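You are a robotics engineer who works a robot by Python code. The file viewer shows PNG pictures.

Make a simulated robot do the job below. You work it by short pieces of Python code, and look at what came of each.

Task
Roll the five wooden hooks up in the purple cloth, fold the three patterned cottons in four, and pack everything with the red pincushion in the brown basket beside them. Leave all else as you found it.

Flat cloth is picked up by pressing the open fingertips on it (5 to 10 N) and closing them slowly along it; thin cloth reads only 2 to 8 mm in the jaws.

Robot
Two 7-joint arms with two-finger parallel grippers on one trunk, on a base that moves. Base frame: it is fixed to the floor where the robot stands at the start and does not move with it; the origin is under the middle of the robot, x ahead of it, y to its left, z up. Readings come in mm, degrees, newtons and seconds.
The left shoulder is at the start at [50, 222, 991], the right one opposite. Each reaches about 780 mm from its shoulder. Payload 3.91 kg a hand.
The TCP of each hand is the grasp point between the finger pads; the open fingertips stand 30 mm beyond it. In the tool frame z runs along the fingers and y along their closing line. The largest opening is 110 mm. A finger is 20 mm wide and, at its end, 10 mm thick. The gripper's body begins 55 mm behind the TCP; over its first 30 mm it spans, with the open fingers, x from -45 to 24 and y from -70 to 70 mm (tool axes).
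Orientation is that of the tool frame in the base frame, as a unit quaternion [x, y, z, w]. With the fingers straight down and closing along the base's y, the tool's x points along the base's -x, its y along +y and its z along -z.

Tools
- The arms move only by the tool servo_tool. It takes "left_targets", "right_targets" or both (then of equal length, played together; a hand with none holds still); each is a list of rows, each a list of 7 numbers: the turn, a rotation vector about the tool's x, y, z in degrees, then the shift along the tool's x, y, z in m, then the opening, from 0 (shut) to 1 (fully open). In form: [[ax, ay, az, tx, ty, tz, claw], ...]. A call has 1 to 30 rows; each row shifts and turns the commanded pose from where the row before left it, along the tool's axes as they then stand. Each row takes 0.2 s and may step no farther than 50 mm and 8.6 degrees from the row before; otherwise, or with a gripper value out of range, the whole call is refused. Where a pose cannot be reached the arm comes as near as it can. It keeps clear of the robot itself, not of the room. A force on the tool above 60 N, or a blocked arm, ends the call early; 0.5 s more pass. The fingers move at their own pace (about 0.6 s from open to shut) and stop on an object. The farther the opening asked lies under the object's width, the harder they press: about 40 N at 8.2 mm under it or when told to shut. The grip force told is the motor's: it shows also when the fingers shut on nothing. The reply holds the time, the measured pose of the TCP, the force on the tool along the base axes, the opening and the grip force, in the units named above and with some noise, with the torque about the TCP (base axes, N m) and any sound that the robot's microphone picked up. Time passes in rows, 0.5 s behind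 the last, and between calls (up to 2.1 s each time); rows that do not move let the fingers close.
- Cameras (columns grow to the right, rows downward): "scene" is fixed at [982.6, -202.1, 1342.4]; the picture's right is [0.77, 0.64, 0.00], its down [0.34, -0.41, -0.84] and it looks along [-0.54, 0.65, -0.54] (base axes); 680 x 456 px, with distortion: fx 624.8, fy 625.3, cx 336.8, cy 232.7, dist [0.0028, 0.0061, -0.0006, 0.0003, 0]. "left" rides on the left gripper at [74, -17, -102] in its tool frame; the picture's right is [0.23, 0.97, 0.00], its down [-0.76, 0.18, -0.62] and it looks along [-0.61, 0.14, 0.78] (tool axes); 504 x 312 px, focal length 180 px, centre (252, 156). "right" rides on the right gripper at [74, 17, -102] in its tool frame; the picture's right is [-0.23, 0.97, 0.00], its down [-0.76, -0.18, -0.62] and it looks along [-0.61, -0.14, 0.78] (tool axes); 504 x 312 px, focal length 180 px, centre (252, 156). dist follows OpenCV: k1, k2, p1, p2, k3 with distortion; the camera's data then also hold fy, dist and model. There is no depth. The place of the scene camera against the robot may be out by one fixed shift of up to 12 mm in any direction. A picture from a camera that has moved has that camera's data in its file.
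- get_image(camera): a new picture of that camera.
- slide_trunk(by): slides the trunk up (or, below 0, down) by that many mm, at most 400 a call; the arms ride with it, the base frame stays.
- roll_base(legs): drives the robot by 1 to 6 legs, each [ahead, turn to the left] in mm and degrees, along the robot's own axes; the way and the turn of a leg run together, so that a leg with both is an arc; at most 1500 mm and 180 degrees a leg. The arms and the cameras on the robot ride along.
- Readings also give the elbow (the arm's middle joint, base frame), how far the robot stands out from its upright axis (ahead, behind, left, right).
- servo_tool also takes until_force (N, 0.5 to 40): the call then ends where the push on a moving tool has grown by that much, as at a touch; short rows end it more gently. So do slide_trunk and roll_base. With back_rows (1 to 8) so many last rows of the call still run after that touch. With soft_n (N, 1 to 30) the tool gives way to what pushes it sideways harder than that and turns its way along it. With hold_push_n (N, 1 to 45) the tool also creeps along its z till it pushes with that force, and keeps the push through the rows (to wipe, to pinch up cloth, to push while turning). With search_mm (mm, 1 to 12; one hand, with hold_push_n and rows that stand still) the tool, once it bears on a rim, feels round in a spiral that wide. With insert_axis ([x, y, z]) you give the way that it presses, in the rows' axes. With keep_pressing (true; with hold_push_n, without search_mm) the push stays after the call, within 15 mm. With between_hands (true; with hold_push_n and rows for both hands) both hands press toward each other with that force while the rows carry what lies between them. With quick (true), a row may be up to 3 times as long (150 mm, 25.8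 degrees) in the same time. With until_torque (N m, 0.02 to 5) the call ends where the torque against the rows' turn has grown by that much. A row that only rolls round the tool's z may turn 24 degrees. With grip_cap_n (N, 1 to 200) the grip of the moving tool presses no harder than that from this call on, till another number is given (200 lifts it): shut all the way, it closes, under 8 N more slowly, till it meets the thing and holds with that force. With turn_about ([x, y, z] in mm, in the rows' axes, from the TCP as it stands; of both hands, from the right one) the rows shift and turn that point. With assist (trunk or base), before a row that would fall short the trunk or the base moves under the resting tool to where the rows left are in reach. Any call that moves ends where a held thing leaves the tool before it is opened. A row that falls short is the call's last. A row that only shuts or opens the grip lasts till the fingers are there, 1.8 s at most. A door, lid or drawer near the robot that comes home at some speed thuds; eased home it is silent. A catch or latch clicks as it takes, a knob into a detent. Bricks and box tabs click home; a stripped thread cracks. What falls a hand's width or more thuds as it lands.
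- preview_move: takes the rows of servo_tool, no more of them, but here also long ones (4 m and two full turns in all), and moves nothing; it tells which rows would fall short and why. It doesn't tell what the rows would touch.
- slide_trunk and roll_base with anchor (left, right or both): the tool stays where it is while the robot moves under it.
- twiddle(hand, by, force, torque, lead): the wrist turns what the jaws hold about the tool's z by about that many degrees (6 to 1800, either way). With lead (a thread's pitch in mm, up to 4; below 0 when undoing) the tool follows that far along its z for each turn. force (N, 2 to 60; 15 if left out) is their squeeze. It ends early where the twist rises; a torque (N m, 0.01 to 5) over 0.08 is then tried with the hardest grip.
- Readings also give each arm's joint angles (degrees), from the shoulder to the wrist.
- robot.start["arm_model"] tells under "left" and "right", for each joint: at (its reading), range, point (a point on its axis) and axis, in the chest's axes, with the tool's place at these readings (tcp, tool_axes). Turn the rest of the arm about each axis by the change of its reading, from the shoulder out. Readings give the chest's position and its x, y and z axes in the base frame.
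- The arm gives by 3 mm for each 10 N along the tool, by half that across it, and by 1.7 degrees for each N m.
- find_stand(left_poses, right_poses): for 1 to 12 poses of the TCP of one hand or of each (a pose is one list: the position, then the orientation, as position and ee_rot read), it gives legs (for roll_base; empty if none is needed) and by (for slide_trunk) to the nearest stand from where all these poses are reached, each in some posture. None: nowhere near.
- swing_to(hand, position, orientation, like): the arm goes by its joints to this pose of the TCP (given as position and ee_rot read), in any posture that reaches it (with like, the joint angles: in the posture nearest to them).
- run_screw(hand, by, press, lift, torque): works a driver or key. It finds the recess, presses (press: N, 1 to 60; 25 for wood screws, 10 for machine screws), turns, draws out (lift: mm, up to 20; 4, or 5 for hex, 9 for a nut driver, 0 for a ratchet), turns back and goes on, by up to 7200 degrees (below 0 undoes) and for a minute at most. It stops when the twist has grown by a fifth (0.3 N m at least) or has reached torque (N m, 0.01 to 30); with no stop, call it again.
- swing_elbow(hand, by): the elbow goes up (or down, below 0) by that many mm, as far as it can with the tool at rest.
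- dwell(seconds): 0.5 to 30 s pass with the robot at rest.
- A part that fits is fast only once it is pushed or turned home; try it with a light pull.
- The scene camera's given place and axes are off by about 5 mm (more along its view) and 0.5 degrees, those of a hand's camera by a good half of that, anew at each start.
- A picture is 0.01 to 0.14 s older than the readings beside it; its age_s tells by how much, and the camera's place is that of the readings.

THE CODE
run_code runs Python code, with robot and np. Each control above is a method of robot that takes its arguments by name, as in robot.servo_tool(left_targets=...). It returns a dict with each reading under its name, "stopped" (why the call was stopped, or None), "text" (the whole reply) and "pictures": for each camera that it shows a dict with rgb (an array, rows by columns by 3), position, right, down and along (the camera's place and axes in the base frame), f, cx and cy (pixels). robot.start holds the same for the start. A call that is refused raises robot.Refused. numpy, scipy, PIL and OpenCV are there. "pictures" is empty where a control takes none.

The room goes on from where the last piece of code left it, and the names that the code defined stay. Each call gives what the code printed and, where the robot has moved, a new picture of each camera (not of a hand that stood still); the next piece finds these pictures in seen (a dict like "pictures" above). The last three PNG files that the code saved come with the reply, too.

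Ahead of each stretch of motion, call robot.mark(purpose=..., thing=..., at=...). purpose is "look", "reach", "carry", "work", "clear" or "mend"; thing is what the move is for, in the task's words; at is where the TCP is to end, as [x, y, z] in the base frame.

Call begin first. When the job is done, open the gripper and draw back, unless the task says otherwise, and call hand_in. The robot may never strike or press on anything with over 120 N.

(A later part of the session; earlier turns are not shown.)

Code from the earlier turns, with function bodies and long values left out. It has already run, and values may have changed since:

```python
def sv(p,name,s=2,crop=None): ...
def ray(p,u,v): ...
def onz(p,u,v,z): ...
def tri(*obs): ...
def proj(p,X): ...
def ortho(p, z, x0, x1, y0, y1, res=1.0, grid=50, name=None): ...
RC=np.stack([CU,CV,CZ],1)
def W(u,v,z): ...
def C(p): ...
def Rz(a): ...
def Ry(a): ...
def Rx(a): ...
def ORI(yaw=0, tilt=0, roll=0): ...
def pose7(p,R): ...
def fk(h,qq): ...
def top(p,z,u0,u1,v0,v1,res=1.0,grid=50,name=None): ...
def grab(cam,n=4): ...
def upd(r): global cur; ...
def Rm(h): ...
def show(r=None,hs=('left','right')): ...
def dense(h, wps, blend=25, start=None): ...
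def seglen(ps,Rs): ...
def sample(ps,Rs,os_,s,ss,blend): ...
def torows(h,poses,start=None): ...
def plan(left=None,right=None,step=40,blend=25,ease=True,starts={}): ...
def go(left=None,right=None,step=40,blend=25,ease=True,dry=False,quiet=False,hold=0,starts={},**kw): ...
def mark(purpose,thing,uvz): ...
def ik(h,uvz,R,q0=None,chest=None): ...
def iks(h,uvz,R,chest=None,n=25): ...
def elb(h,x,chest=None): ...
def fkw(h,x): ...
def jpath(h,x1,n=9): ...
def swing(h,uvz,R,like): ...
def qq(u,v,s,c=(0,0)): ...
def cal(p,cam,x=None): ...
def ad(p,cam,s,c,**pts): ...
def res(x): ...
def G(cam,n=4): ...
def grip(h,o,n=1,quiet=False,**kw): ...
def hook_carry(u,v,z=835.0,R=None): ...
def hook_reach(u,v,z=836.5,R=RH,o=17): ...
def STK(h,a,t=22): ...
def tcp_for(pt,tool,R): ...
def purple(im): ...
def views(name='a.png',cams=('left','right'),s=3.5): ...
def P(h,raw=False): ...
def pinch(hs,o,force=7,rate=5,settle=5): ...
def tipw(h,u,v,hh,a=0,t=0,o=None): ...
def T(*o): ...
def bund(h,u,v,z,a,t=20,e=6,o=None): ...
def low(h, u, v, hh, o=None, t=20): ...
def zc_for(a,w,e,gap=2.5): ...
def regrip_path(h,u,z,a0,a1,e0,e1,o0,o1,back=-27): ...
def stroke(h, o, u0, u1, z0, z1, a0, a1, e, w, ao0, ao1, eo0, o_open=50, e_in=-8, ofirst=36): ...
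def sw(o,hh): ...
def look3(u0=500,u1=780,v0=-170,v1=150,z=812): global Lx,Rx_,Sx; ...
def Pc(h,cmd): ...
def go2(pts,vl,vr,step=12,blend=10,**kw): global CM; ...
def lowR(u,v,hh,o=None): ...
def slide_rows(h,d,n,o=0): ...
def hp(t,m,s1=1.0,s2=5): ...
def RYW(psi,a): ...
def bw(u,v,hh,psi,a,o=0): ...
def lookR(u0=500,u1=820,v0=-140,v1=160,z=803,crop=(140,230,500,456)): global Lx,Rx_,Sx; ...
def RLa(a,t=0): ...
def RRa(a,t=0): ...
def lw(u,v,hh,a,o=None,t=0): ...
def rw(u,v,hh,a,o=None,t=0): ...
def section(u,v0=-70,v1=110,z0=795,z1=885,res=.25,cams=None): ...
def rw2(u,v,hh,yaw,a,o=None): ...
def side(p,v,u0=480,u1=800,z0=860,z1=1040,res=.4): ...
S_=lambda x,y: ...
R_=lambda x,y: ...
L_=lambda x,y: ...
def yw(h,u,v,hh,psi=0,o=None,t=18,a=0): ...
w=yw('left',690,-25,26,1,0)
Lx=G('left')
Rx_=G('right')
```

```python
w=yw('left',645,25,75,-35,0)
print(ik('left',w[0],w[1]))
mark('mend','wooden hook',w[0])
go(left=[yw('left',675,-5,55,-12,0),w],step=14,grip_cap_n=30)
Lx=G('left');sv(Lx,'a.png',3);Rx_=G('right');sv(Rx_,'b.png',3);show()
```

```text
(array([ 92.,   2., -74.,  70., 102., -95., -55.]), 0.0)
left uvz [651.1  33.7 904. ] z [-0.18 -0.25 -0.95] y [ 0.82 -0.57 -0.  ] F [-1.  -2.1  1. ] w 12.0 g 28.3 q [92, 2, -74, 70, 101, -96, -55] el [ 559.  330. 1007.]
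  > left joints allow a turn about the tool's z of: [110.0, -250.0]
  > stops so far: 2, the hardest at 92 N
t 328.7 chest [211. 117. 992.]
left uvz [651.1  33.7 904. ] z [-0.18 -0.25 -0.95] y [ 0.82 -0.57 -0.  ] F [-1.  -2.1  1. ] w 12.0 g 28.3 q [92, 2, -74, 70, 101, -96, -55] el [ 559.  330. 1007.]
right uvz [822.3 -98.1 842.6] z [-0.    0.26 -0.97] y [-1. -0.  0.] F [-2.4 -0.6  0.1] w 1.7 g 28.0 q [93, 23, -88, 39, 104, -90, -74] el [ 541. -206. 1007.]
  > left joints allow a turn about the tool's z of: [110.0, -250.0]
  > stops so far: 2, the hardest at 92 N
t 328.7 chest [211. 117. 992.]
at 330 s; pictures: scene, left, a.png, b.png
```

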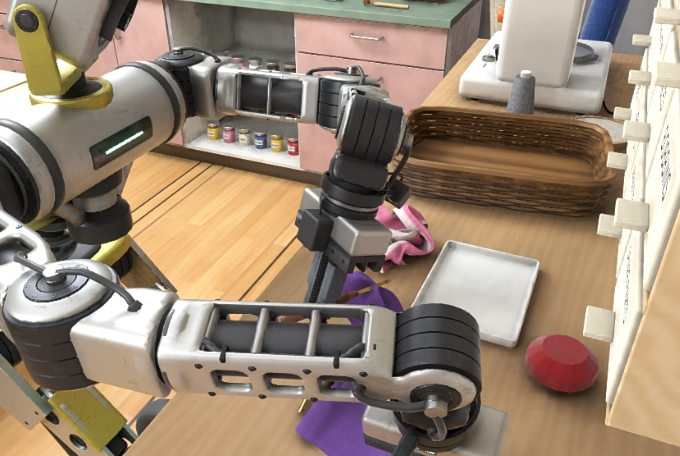

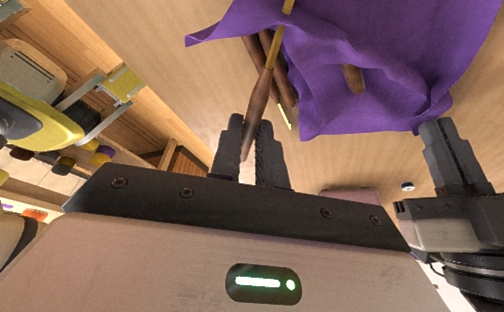

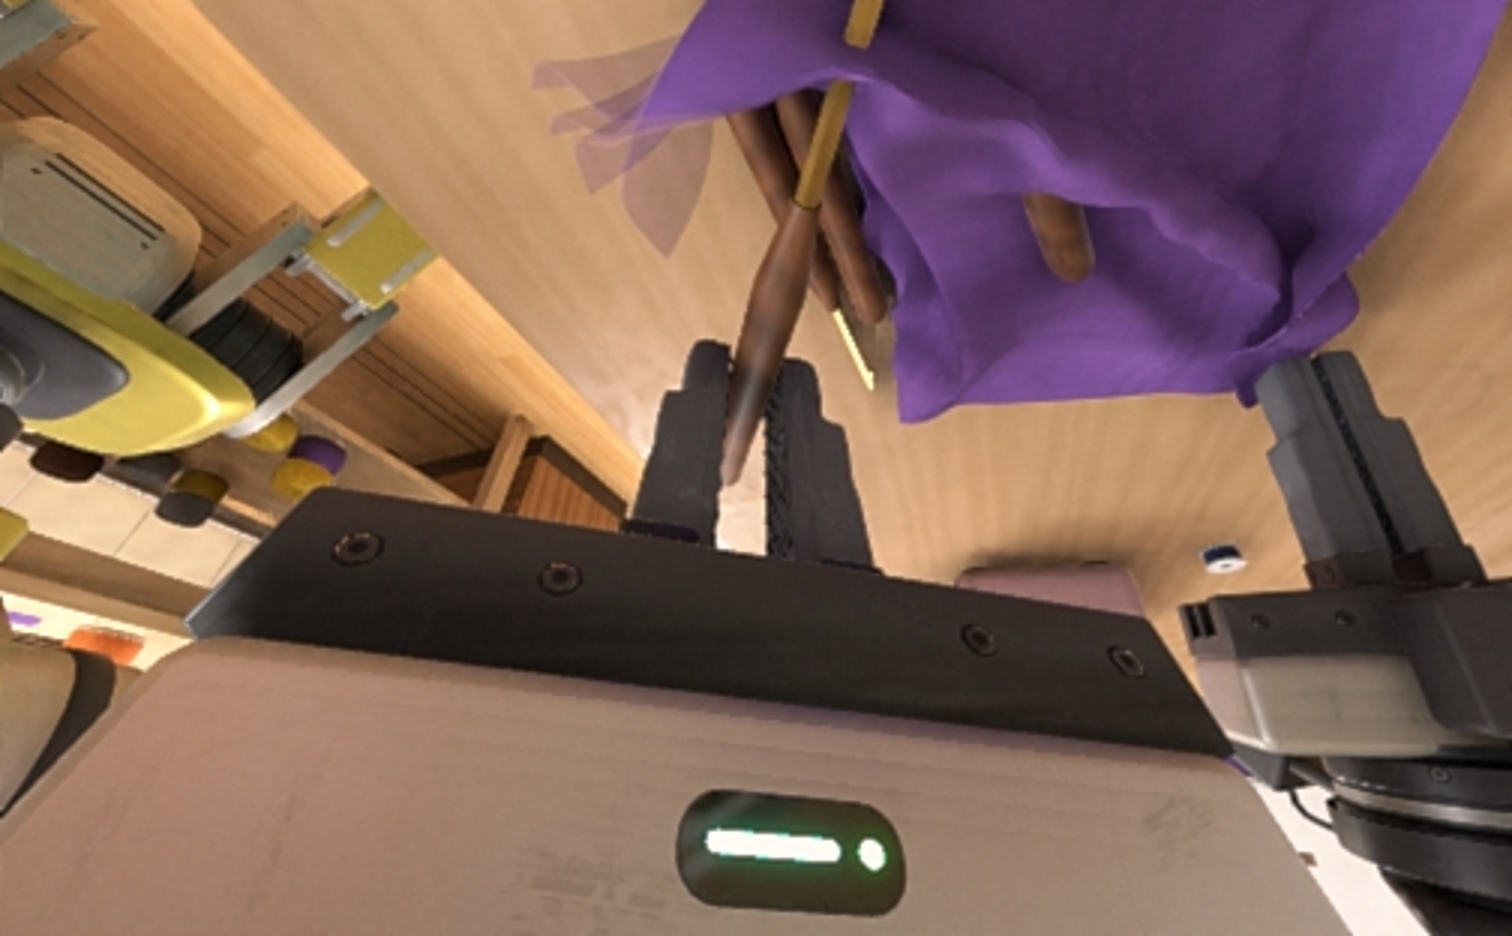

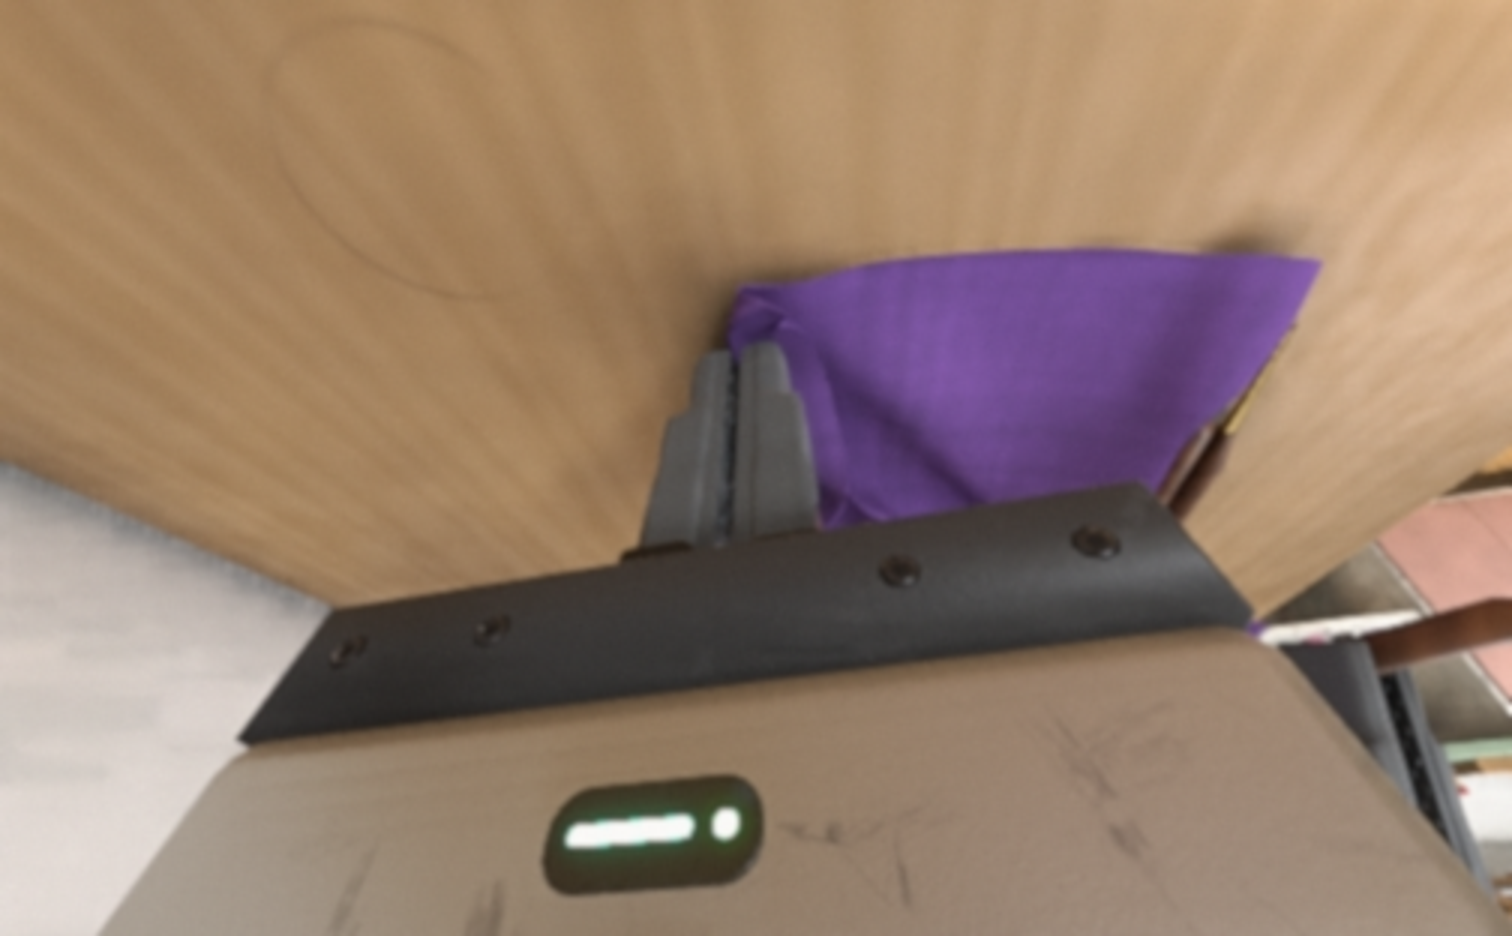

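```python
w1=yw('left',612,62,75,-70,0);w2=yw('left',592,88,75,-92,0);w3=yw('left',565,112,80,-95,0)
for w in (w1,w2,w3): print(ik('left',w[0],w[1]))
mark('mend','wooden hook',w3[0])
go(left=[w1,w2,w3],step=22)
Lx=G('left',1);sv(Lx,'a.png',3);Sx=G('scene',2);sv(Sx,'b.png',4,(200,180,540,456));show()
```

```text
(array([  91.,    3.,  -73.,   73.,  104., -106.,  -85.]), 0.0)
(array([  90.,    5.,  -72.,   78.,  105., -112., -103.]), 0.0)
(array([  89.,   10.,  -71.,   88.,  107., -113., -100.]), 0.0)
left uvz [573.8 111.6 910.2] z [-0.31  0.03 -0.95] y [-0.09 -1.    0.  ] F [-1.6 -0.  -1.6] w 12.0 g 29.4 q [102, 12, -86, 88, 119, -102, -105] el [ 551.  381. 1052.]
  > left joints allow a turn about the tool's z of: [70.0, -300.0]
  > stops so far: 2, the hardest at 92 N
t 334.0 chest [211. 117. 992.]
left uvz [573.8 111.6 910.2] z [-0.31  0.03 -0.95] y [-0.09 -1.    0.  ] F [-1.6 -0.  -1.6] w 12.0 g 29.4 q [102, 12, -86, 88, 119, -102, -105] el [ 551.  381. 1052.]
right uvz [822.3 -98.1 842.5] z [-0.    0.26 -0.97] y [-1. -0.  0.] F [-1.6  0.2  1.6] w 1.7 g 28.4 q [93, 23, -88, 39, 104, -90, -74] el [ 541. -206. 1007.]
  > left joints allow a turn about the tool's z of: [70.0, -300.0]
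  > stops so far: 2, the hardest at 92 N
t 334.0 chest [211. 117. 992.]
at 335 s; pictures: scene, left, a.png, b.png
```

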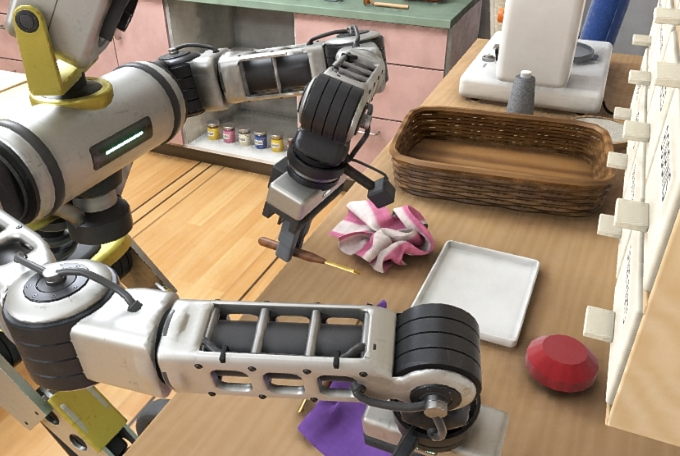

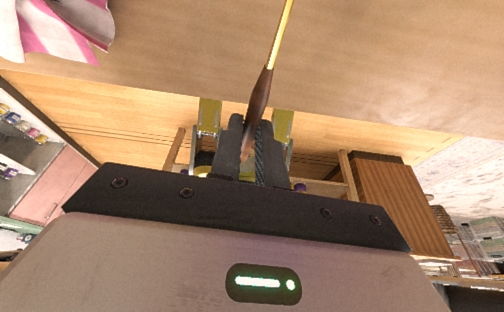

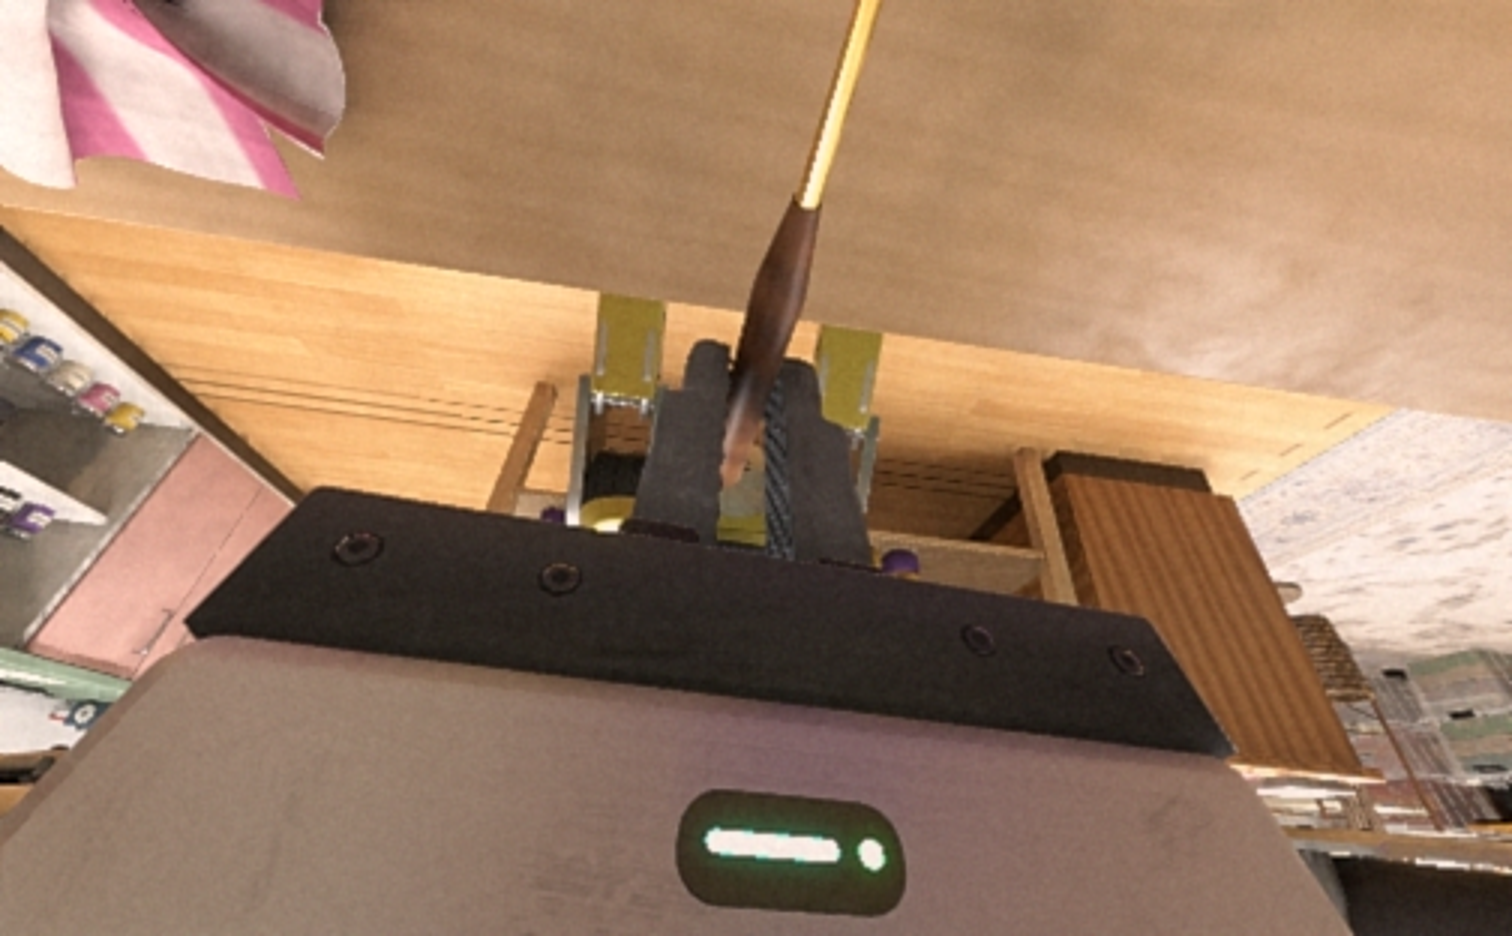

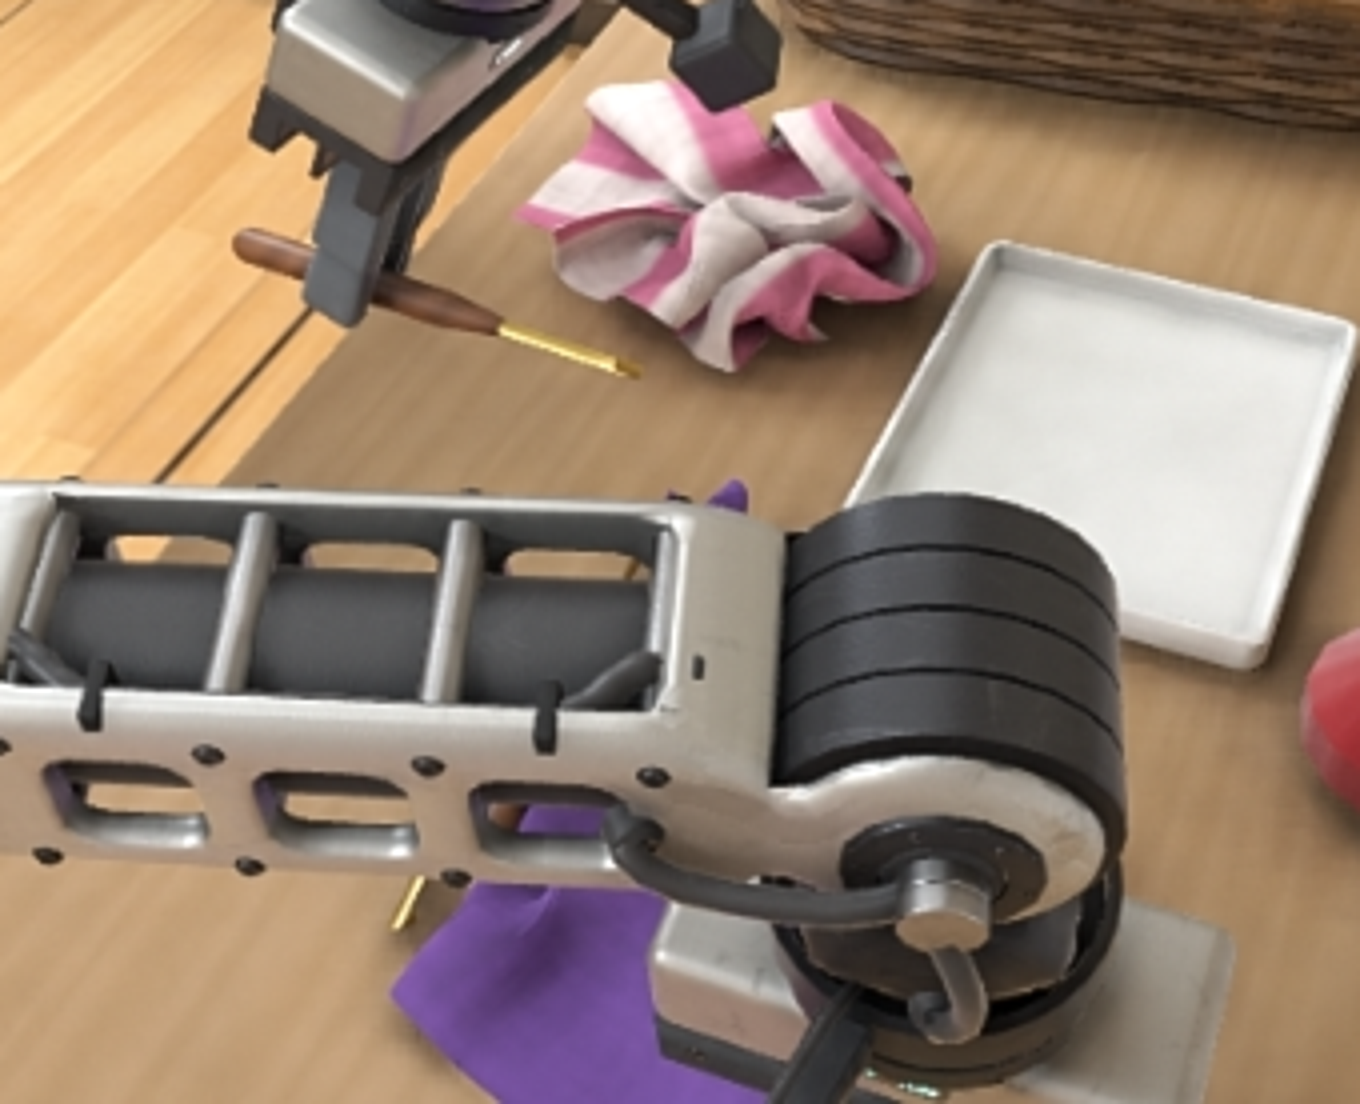

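```python
def inhand(p,x,y,h='left'):
    o,d=ray(p,x,y);n=Rm(h)[:,1];X=o+d*((P(h)-o)@n)/(d@n);return (Rm(h).T@(X-P(h))).round(1),C(X).round(1)
for nm,(x,y) in dict(butt=(235,241),neck=(500,329),tip=(641,373)).items(): print(nm,inhand(Sx,*qq(x,y,4,(200,180))))
w=yw('left',642,25,45,4,0)
mark('mend','wooden hook',w[0])
go(left=[yw('left',600,65,70,-40,0),w],step=38)
Lx=G('left');sv(Lx,'a.png',3);top(Lx,807,600,860,-130,150,0.3,10,'b.png');
```

```text
butt (array([-44.5,  -0. ,  39.1]), array([519.6, 116.5, 886.8]))
neck (array([51. , -0. ,  9.9]), array([619. , 107.5, 885. ]))
tip (array([97.8, -0. , -5.5]), array([668.1, 103. , 885.1]))
left uvz [642.2  34.1 874.2] z [ 0.02 -0.31 -0.95] y [ 1.    0.07 -0.  ] F [-1.4 -1.7  0.3] w 12.0 g 29.1 q [106, 9, -99, 86, 110, -68, -12] el [ 547.  366. 1073.]
  > left joints allow a turn about the tool's z of: [160.0, -210.0]
  > stops so far: 2, the hardest at 92 N
t 338.6 chest [211. 117. 991.]
at 339 s; pictures: scene, left, a.png, b.png
```

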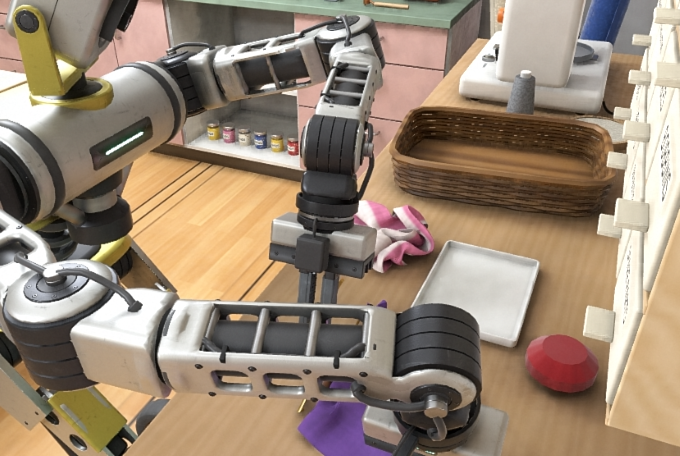

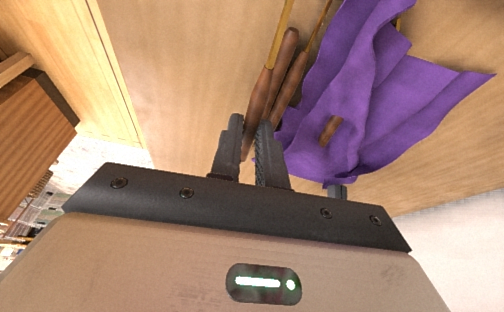

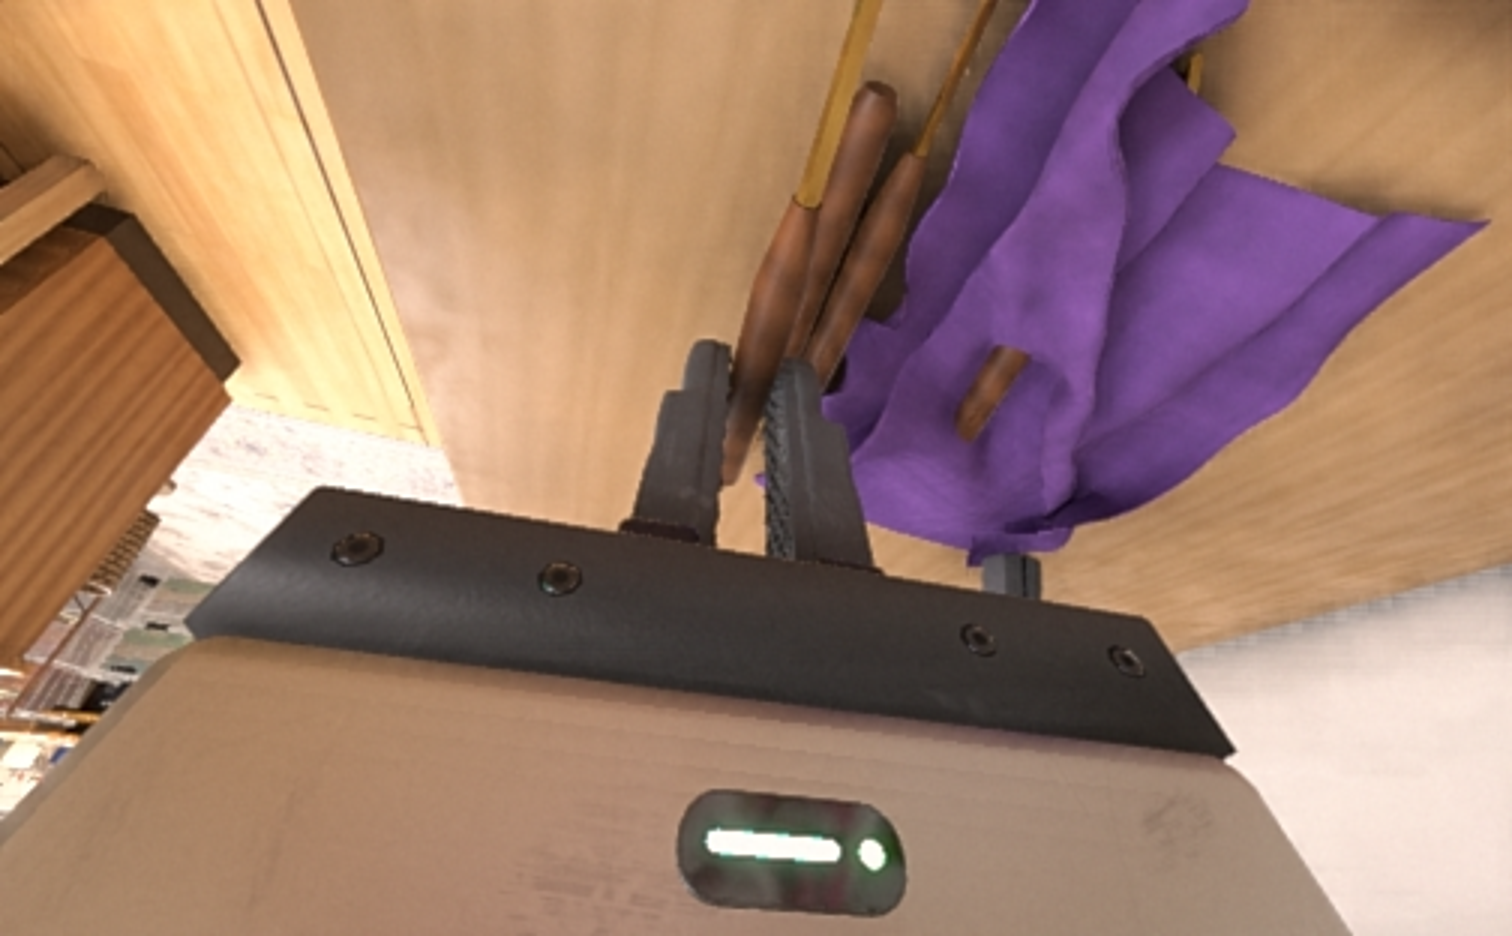

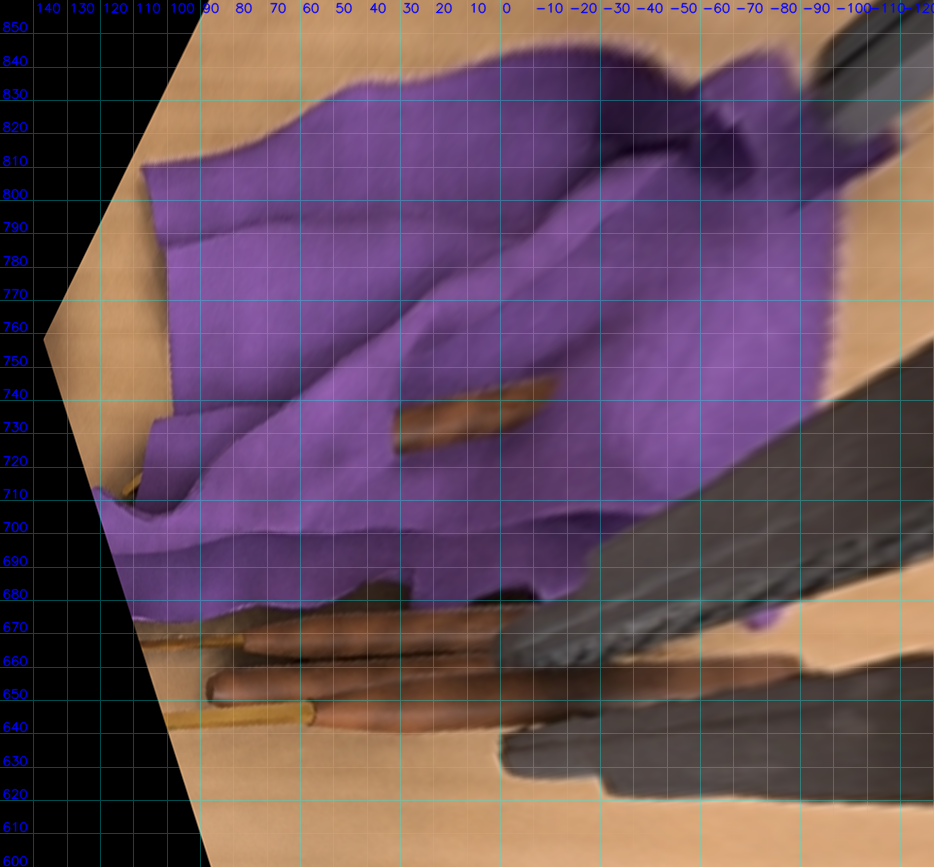

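```python
w=yw('left',665,23,16,4.5,0)
mark('carry','wooden hook',w[0])
go(left=[yw('left',662,23,28,4.5,0),w],step=12,until_force=6)
grip('left',20,n=3,quiet=True)
w=yw('left',715,30,50,10,24)
mark('reach','wooden hook',w[0])
go(left=[yw('left',667,25,42,4.5,22),w],step=25)
Lx=G('left');sv(Lx,'a.png',3);top(Lx,809,600,860,-130,150,0.3,10,'b.png');
```

```text
left uvz [664.1  31.9 845. ] z [ 0.02 -0.31 -0.95] y [ 1.    0.08 -0.  ] F [-0.1 -2.6  1.8] w 12.0 g 29.0 q [102, 8, -100, 81, 108, -66, -15] el [ 553.  357. 1052.]
  > left joints allow a turn about the tool's z of: [160.0, -210.0]
  > stops so far: 2, the hardest at 92 N
t 340.5 chest [211. 117. 991.]
left uvz [712.7  38.4 879.7] z [ 0.05 -0.31 -0.95] y [ 0.99  0.17 -0.  ] F [-0.9 -1.1 -0.8] w 23.0 g 0.0 q [104, 5, -98, 68, 111, -72, -19] el [ 552.  343. 1061.]
  > left joints allow a turn about the tool's z of: [150.0, -210.0]
  > stops so far: 2, the hardest at 92 N
t 342.8 chest [211. 116. 992.]
at 343 s; pictures: scene, left, a.png, b.png
```

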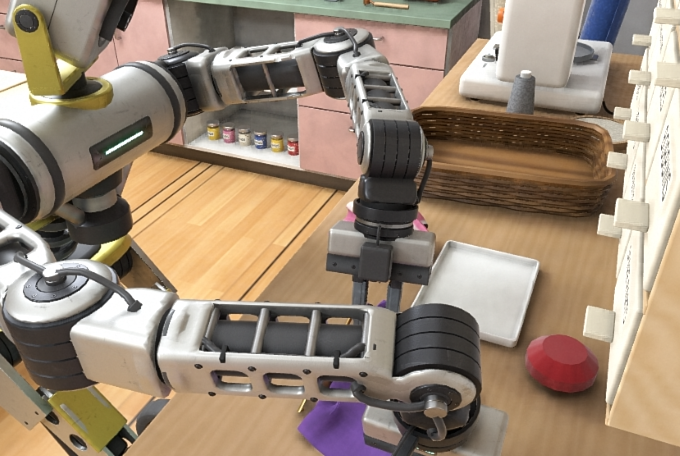

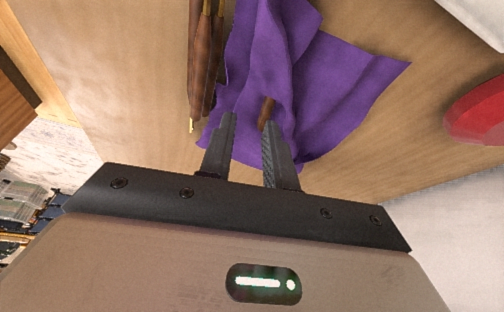

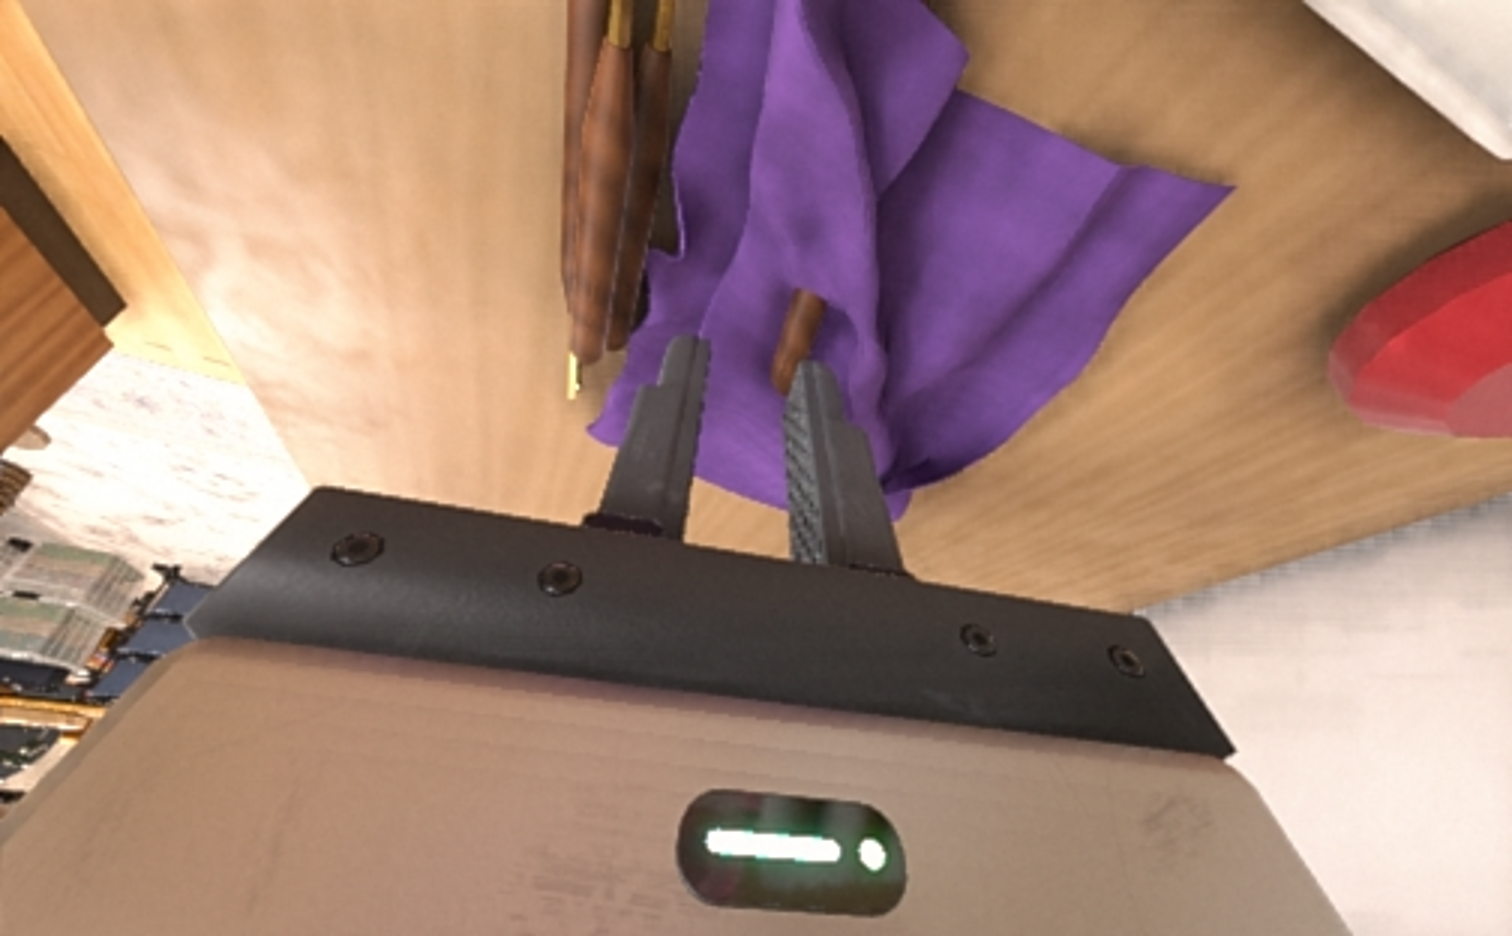

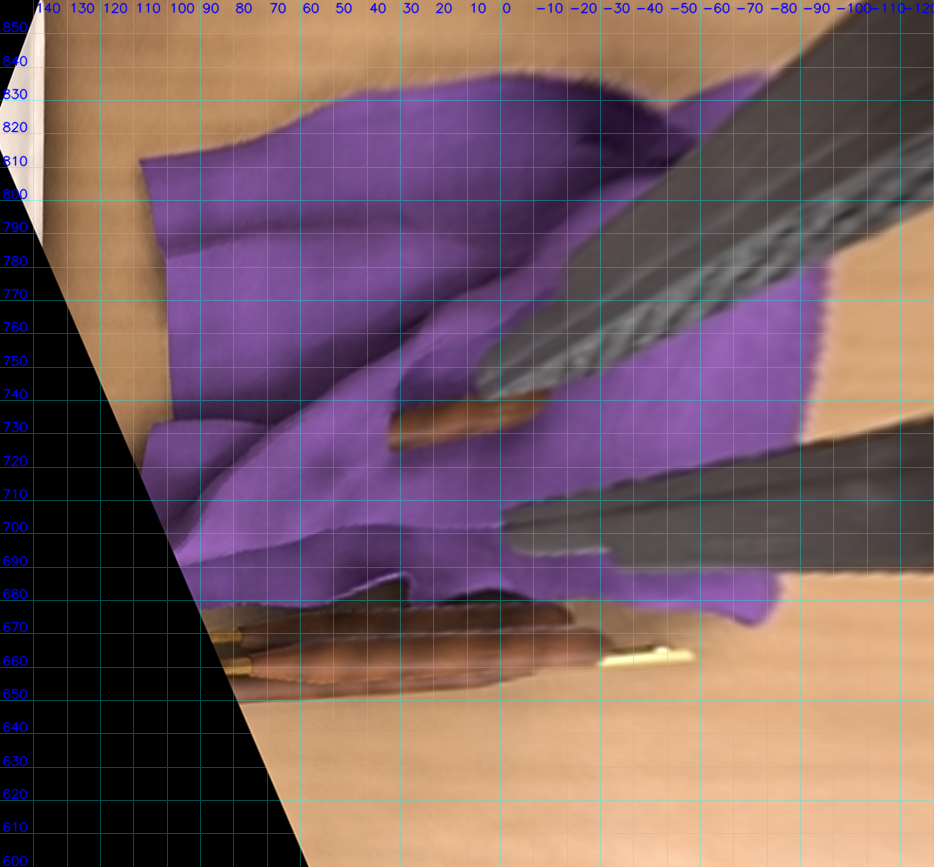

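```python
Lb=Lx
sv(Lx,'a.png',12,(225,70,315,150))
Sx=G('scene');sv(Sx,'b.png',6,(280,280,480,456))
```

```text
at 343 s; pictures: a.png, b.png
```

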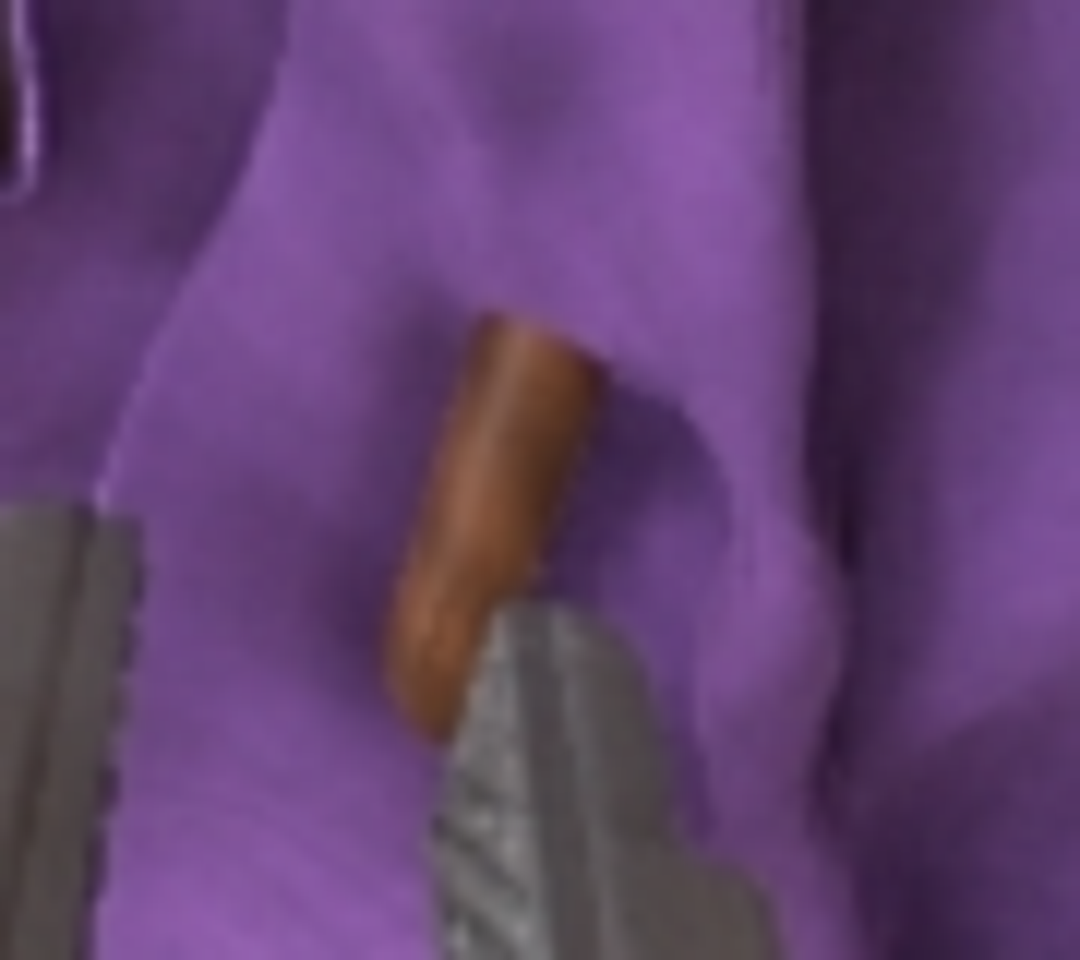

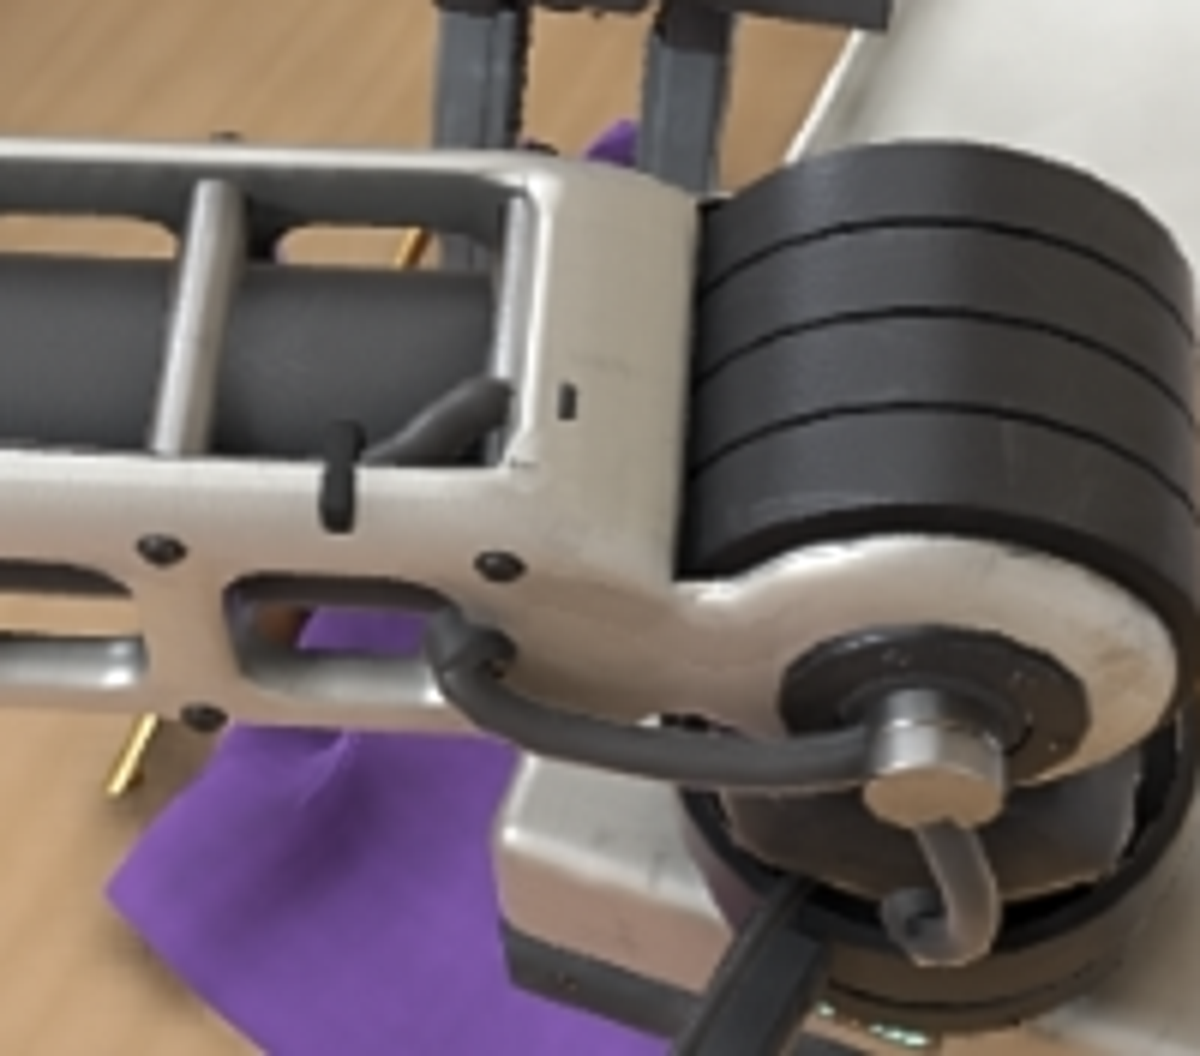

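```python
w=yw('left',734,10,5.5,11,19,t=14)
mark('mend','wooden hook',w[0])
go(left=[yw('left',733,11,26,11,19,t=14)],step=25,quiet=True)
go(left=[w],step=8,until_force=6,hold=1)
grip('left',0,n=4,grip_cap_n=25)
Lx=G('left');sv(Lx,'a.png',5,(120,0,380,200))
w=yw('left',715,15,45,5,0,t=14)
go(left=[yw('left',732,11,25,11,0,t=14),w],step=14)
Lx=G('left',1);sv(Lx,'b.png',3)
```

```text
left uvz [732.9  16.6 836. ] z [ 0.04 -0.24 -0.97] y [ 0.98  0.2  -0.  ] F [ 0.3 -1.4  0.3] w 17.1 g 0.1 q [99, -5, -100, 54, 109, -74, -22] el [ 554.  294. 1033.]
  > left joints allow a turn about the tool's z of: [150.0, -200.0]
  > stops so far: 2, the hardest at 92 N
t 345.6 chest [211. 117. 992.]
left uvz [732.9  16.5 836. ] z [ 0.04 -0.24 -0.97] y [ 0.98  0.19 -0.  ] F [ 0.4 -1.6  0.3] w 12.3 g 21.6 q [99, -5, -100, 54, 109, -74, -22] el [ 554.  294. 1033.]
  > left joints allow a turn about the tool's z of: [150.0, -200.0]
  > stops so far: 2, the hardest at 92 N
t 346.8 chest [211. 117. 992.]
left uvz [714.4  22.  875.4] z [ 0.03 -0.24 -0.97] y [1.   0.09 0.01] F [ 0.8 -2.9 -0.5] w 12.3 g 21.4 q [104, -2, -99, 60, 112, -76, -25] el [ 550.  310. 1059.]
  > left joints allow a turn about the tool's z of: [140.0, -210.0]
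  > stops so far: 2, the hardest at 92 N
t 348.2 chest [211. 117. 991.]
at 348 s; pictures: scene, left, a.png, b.png
```

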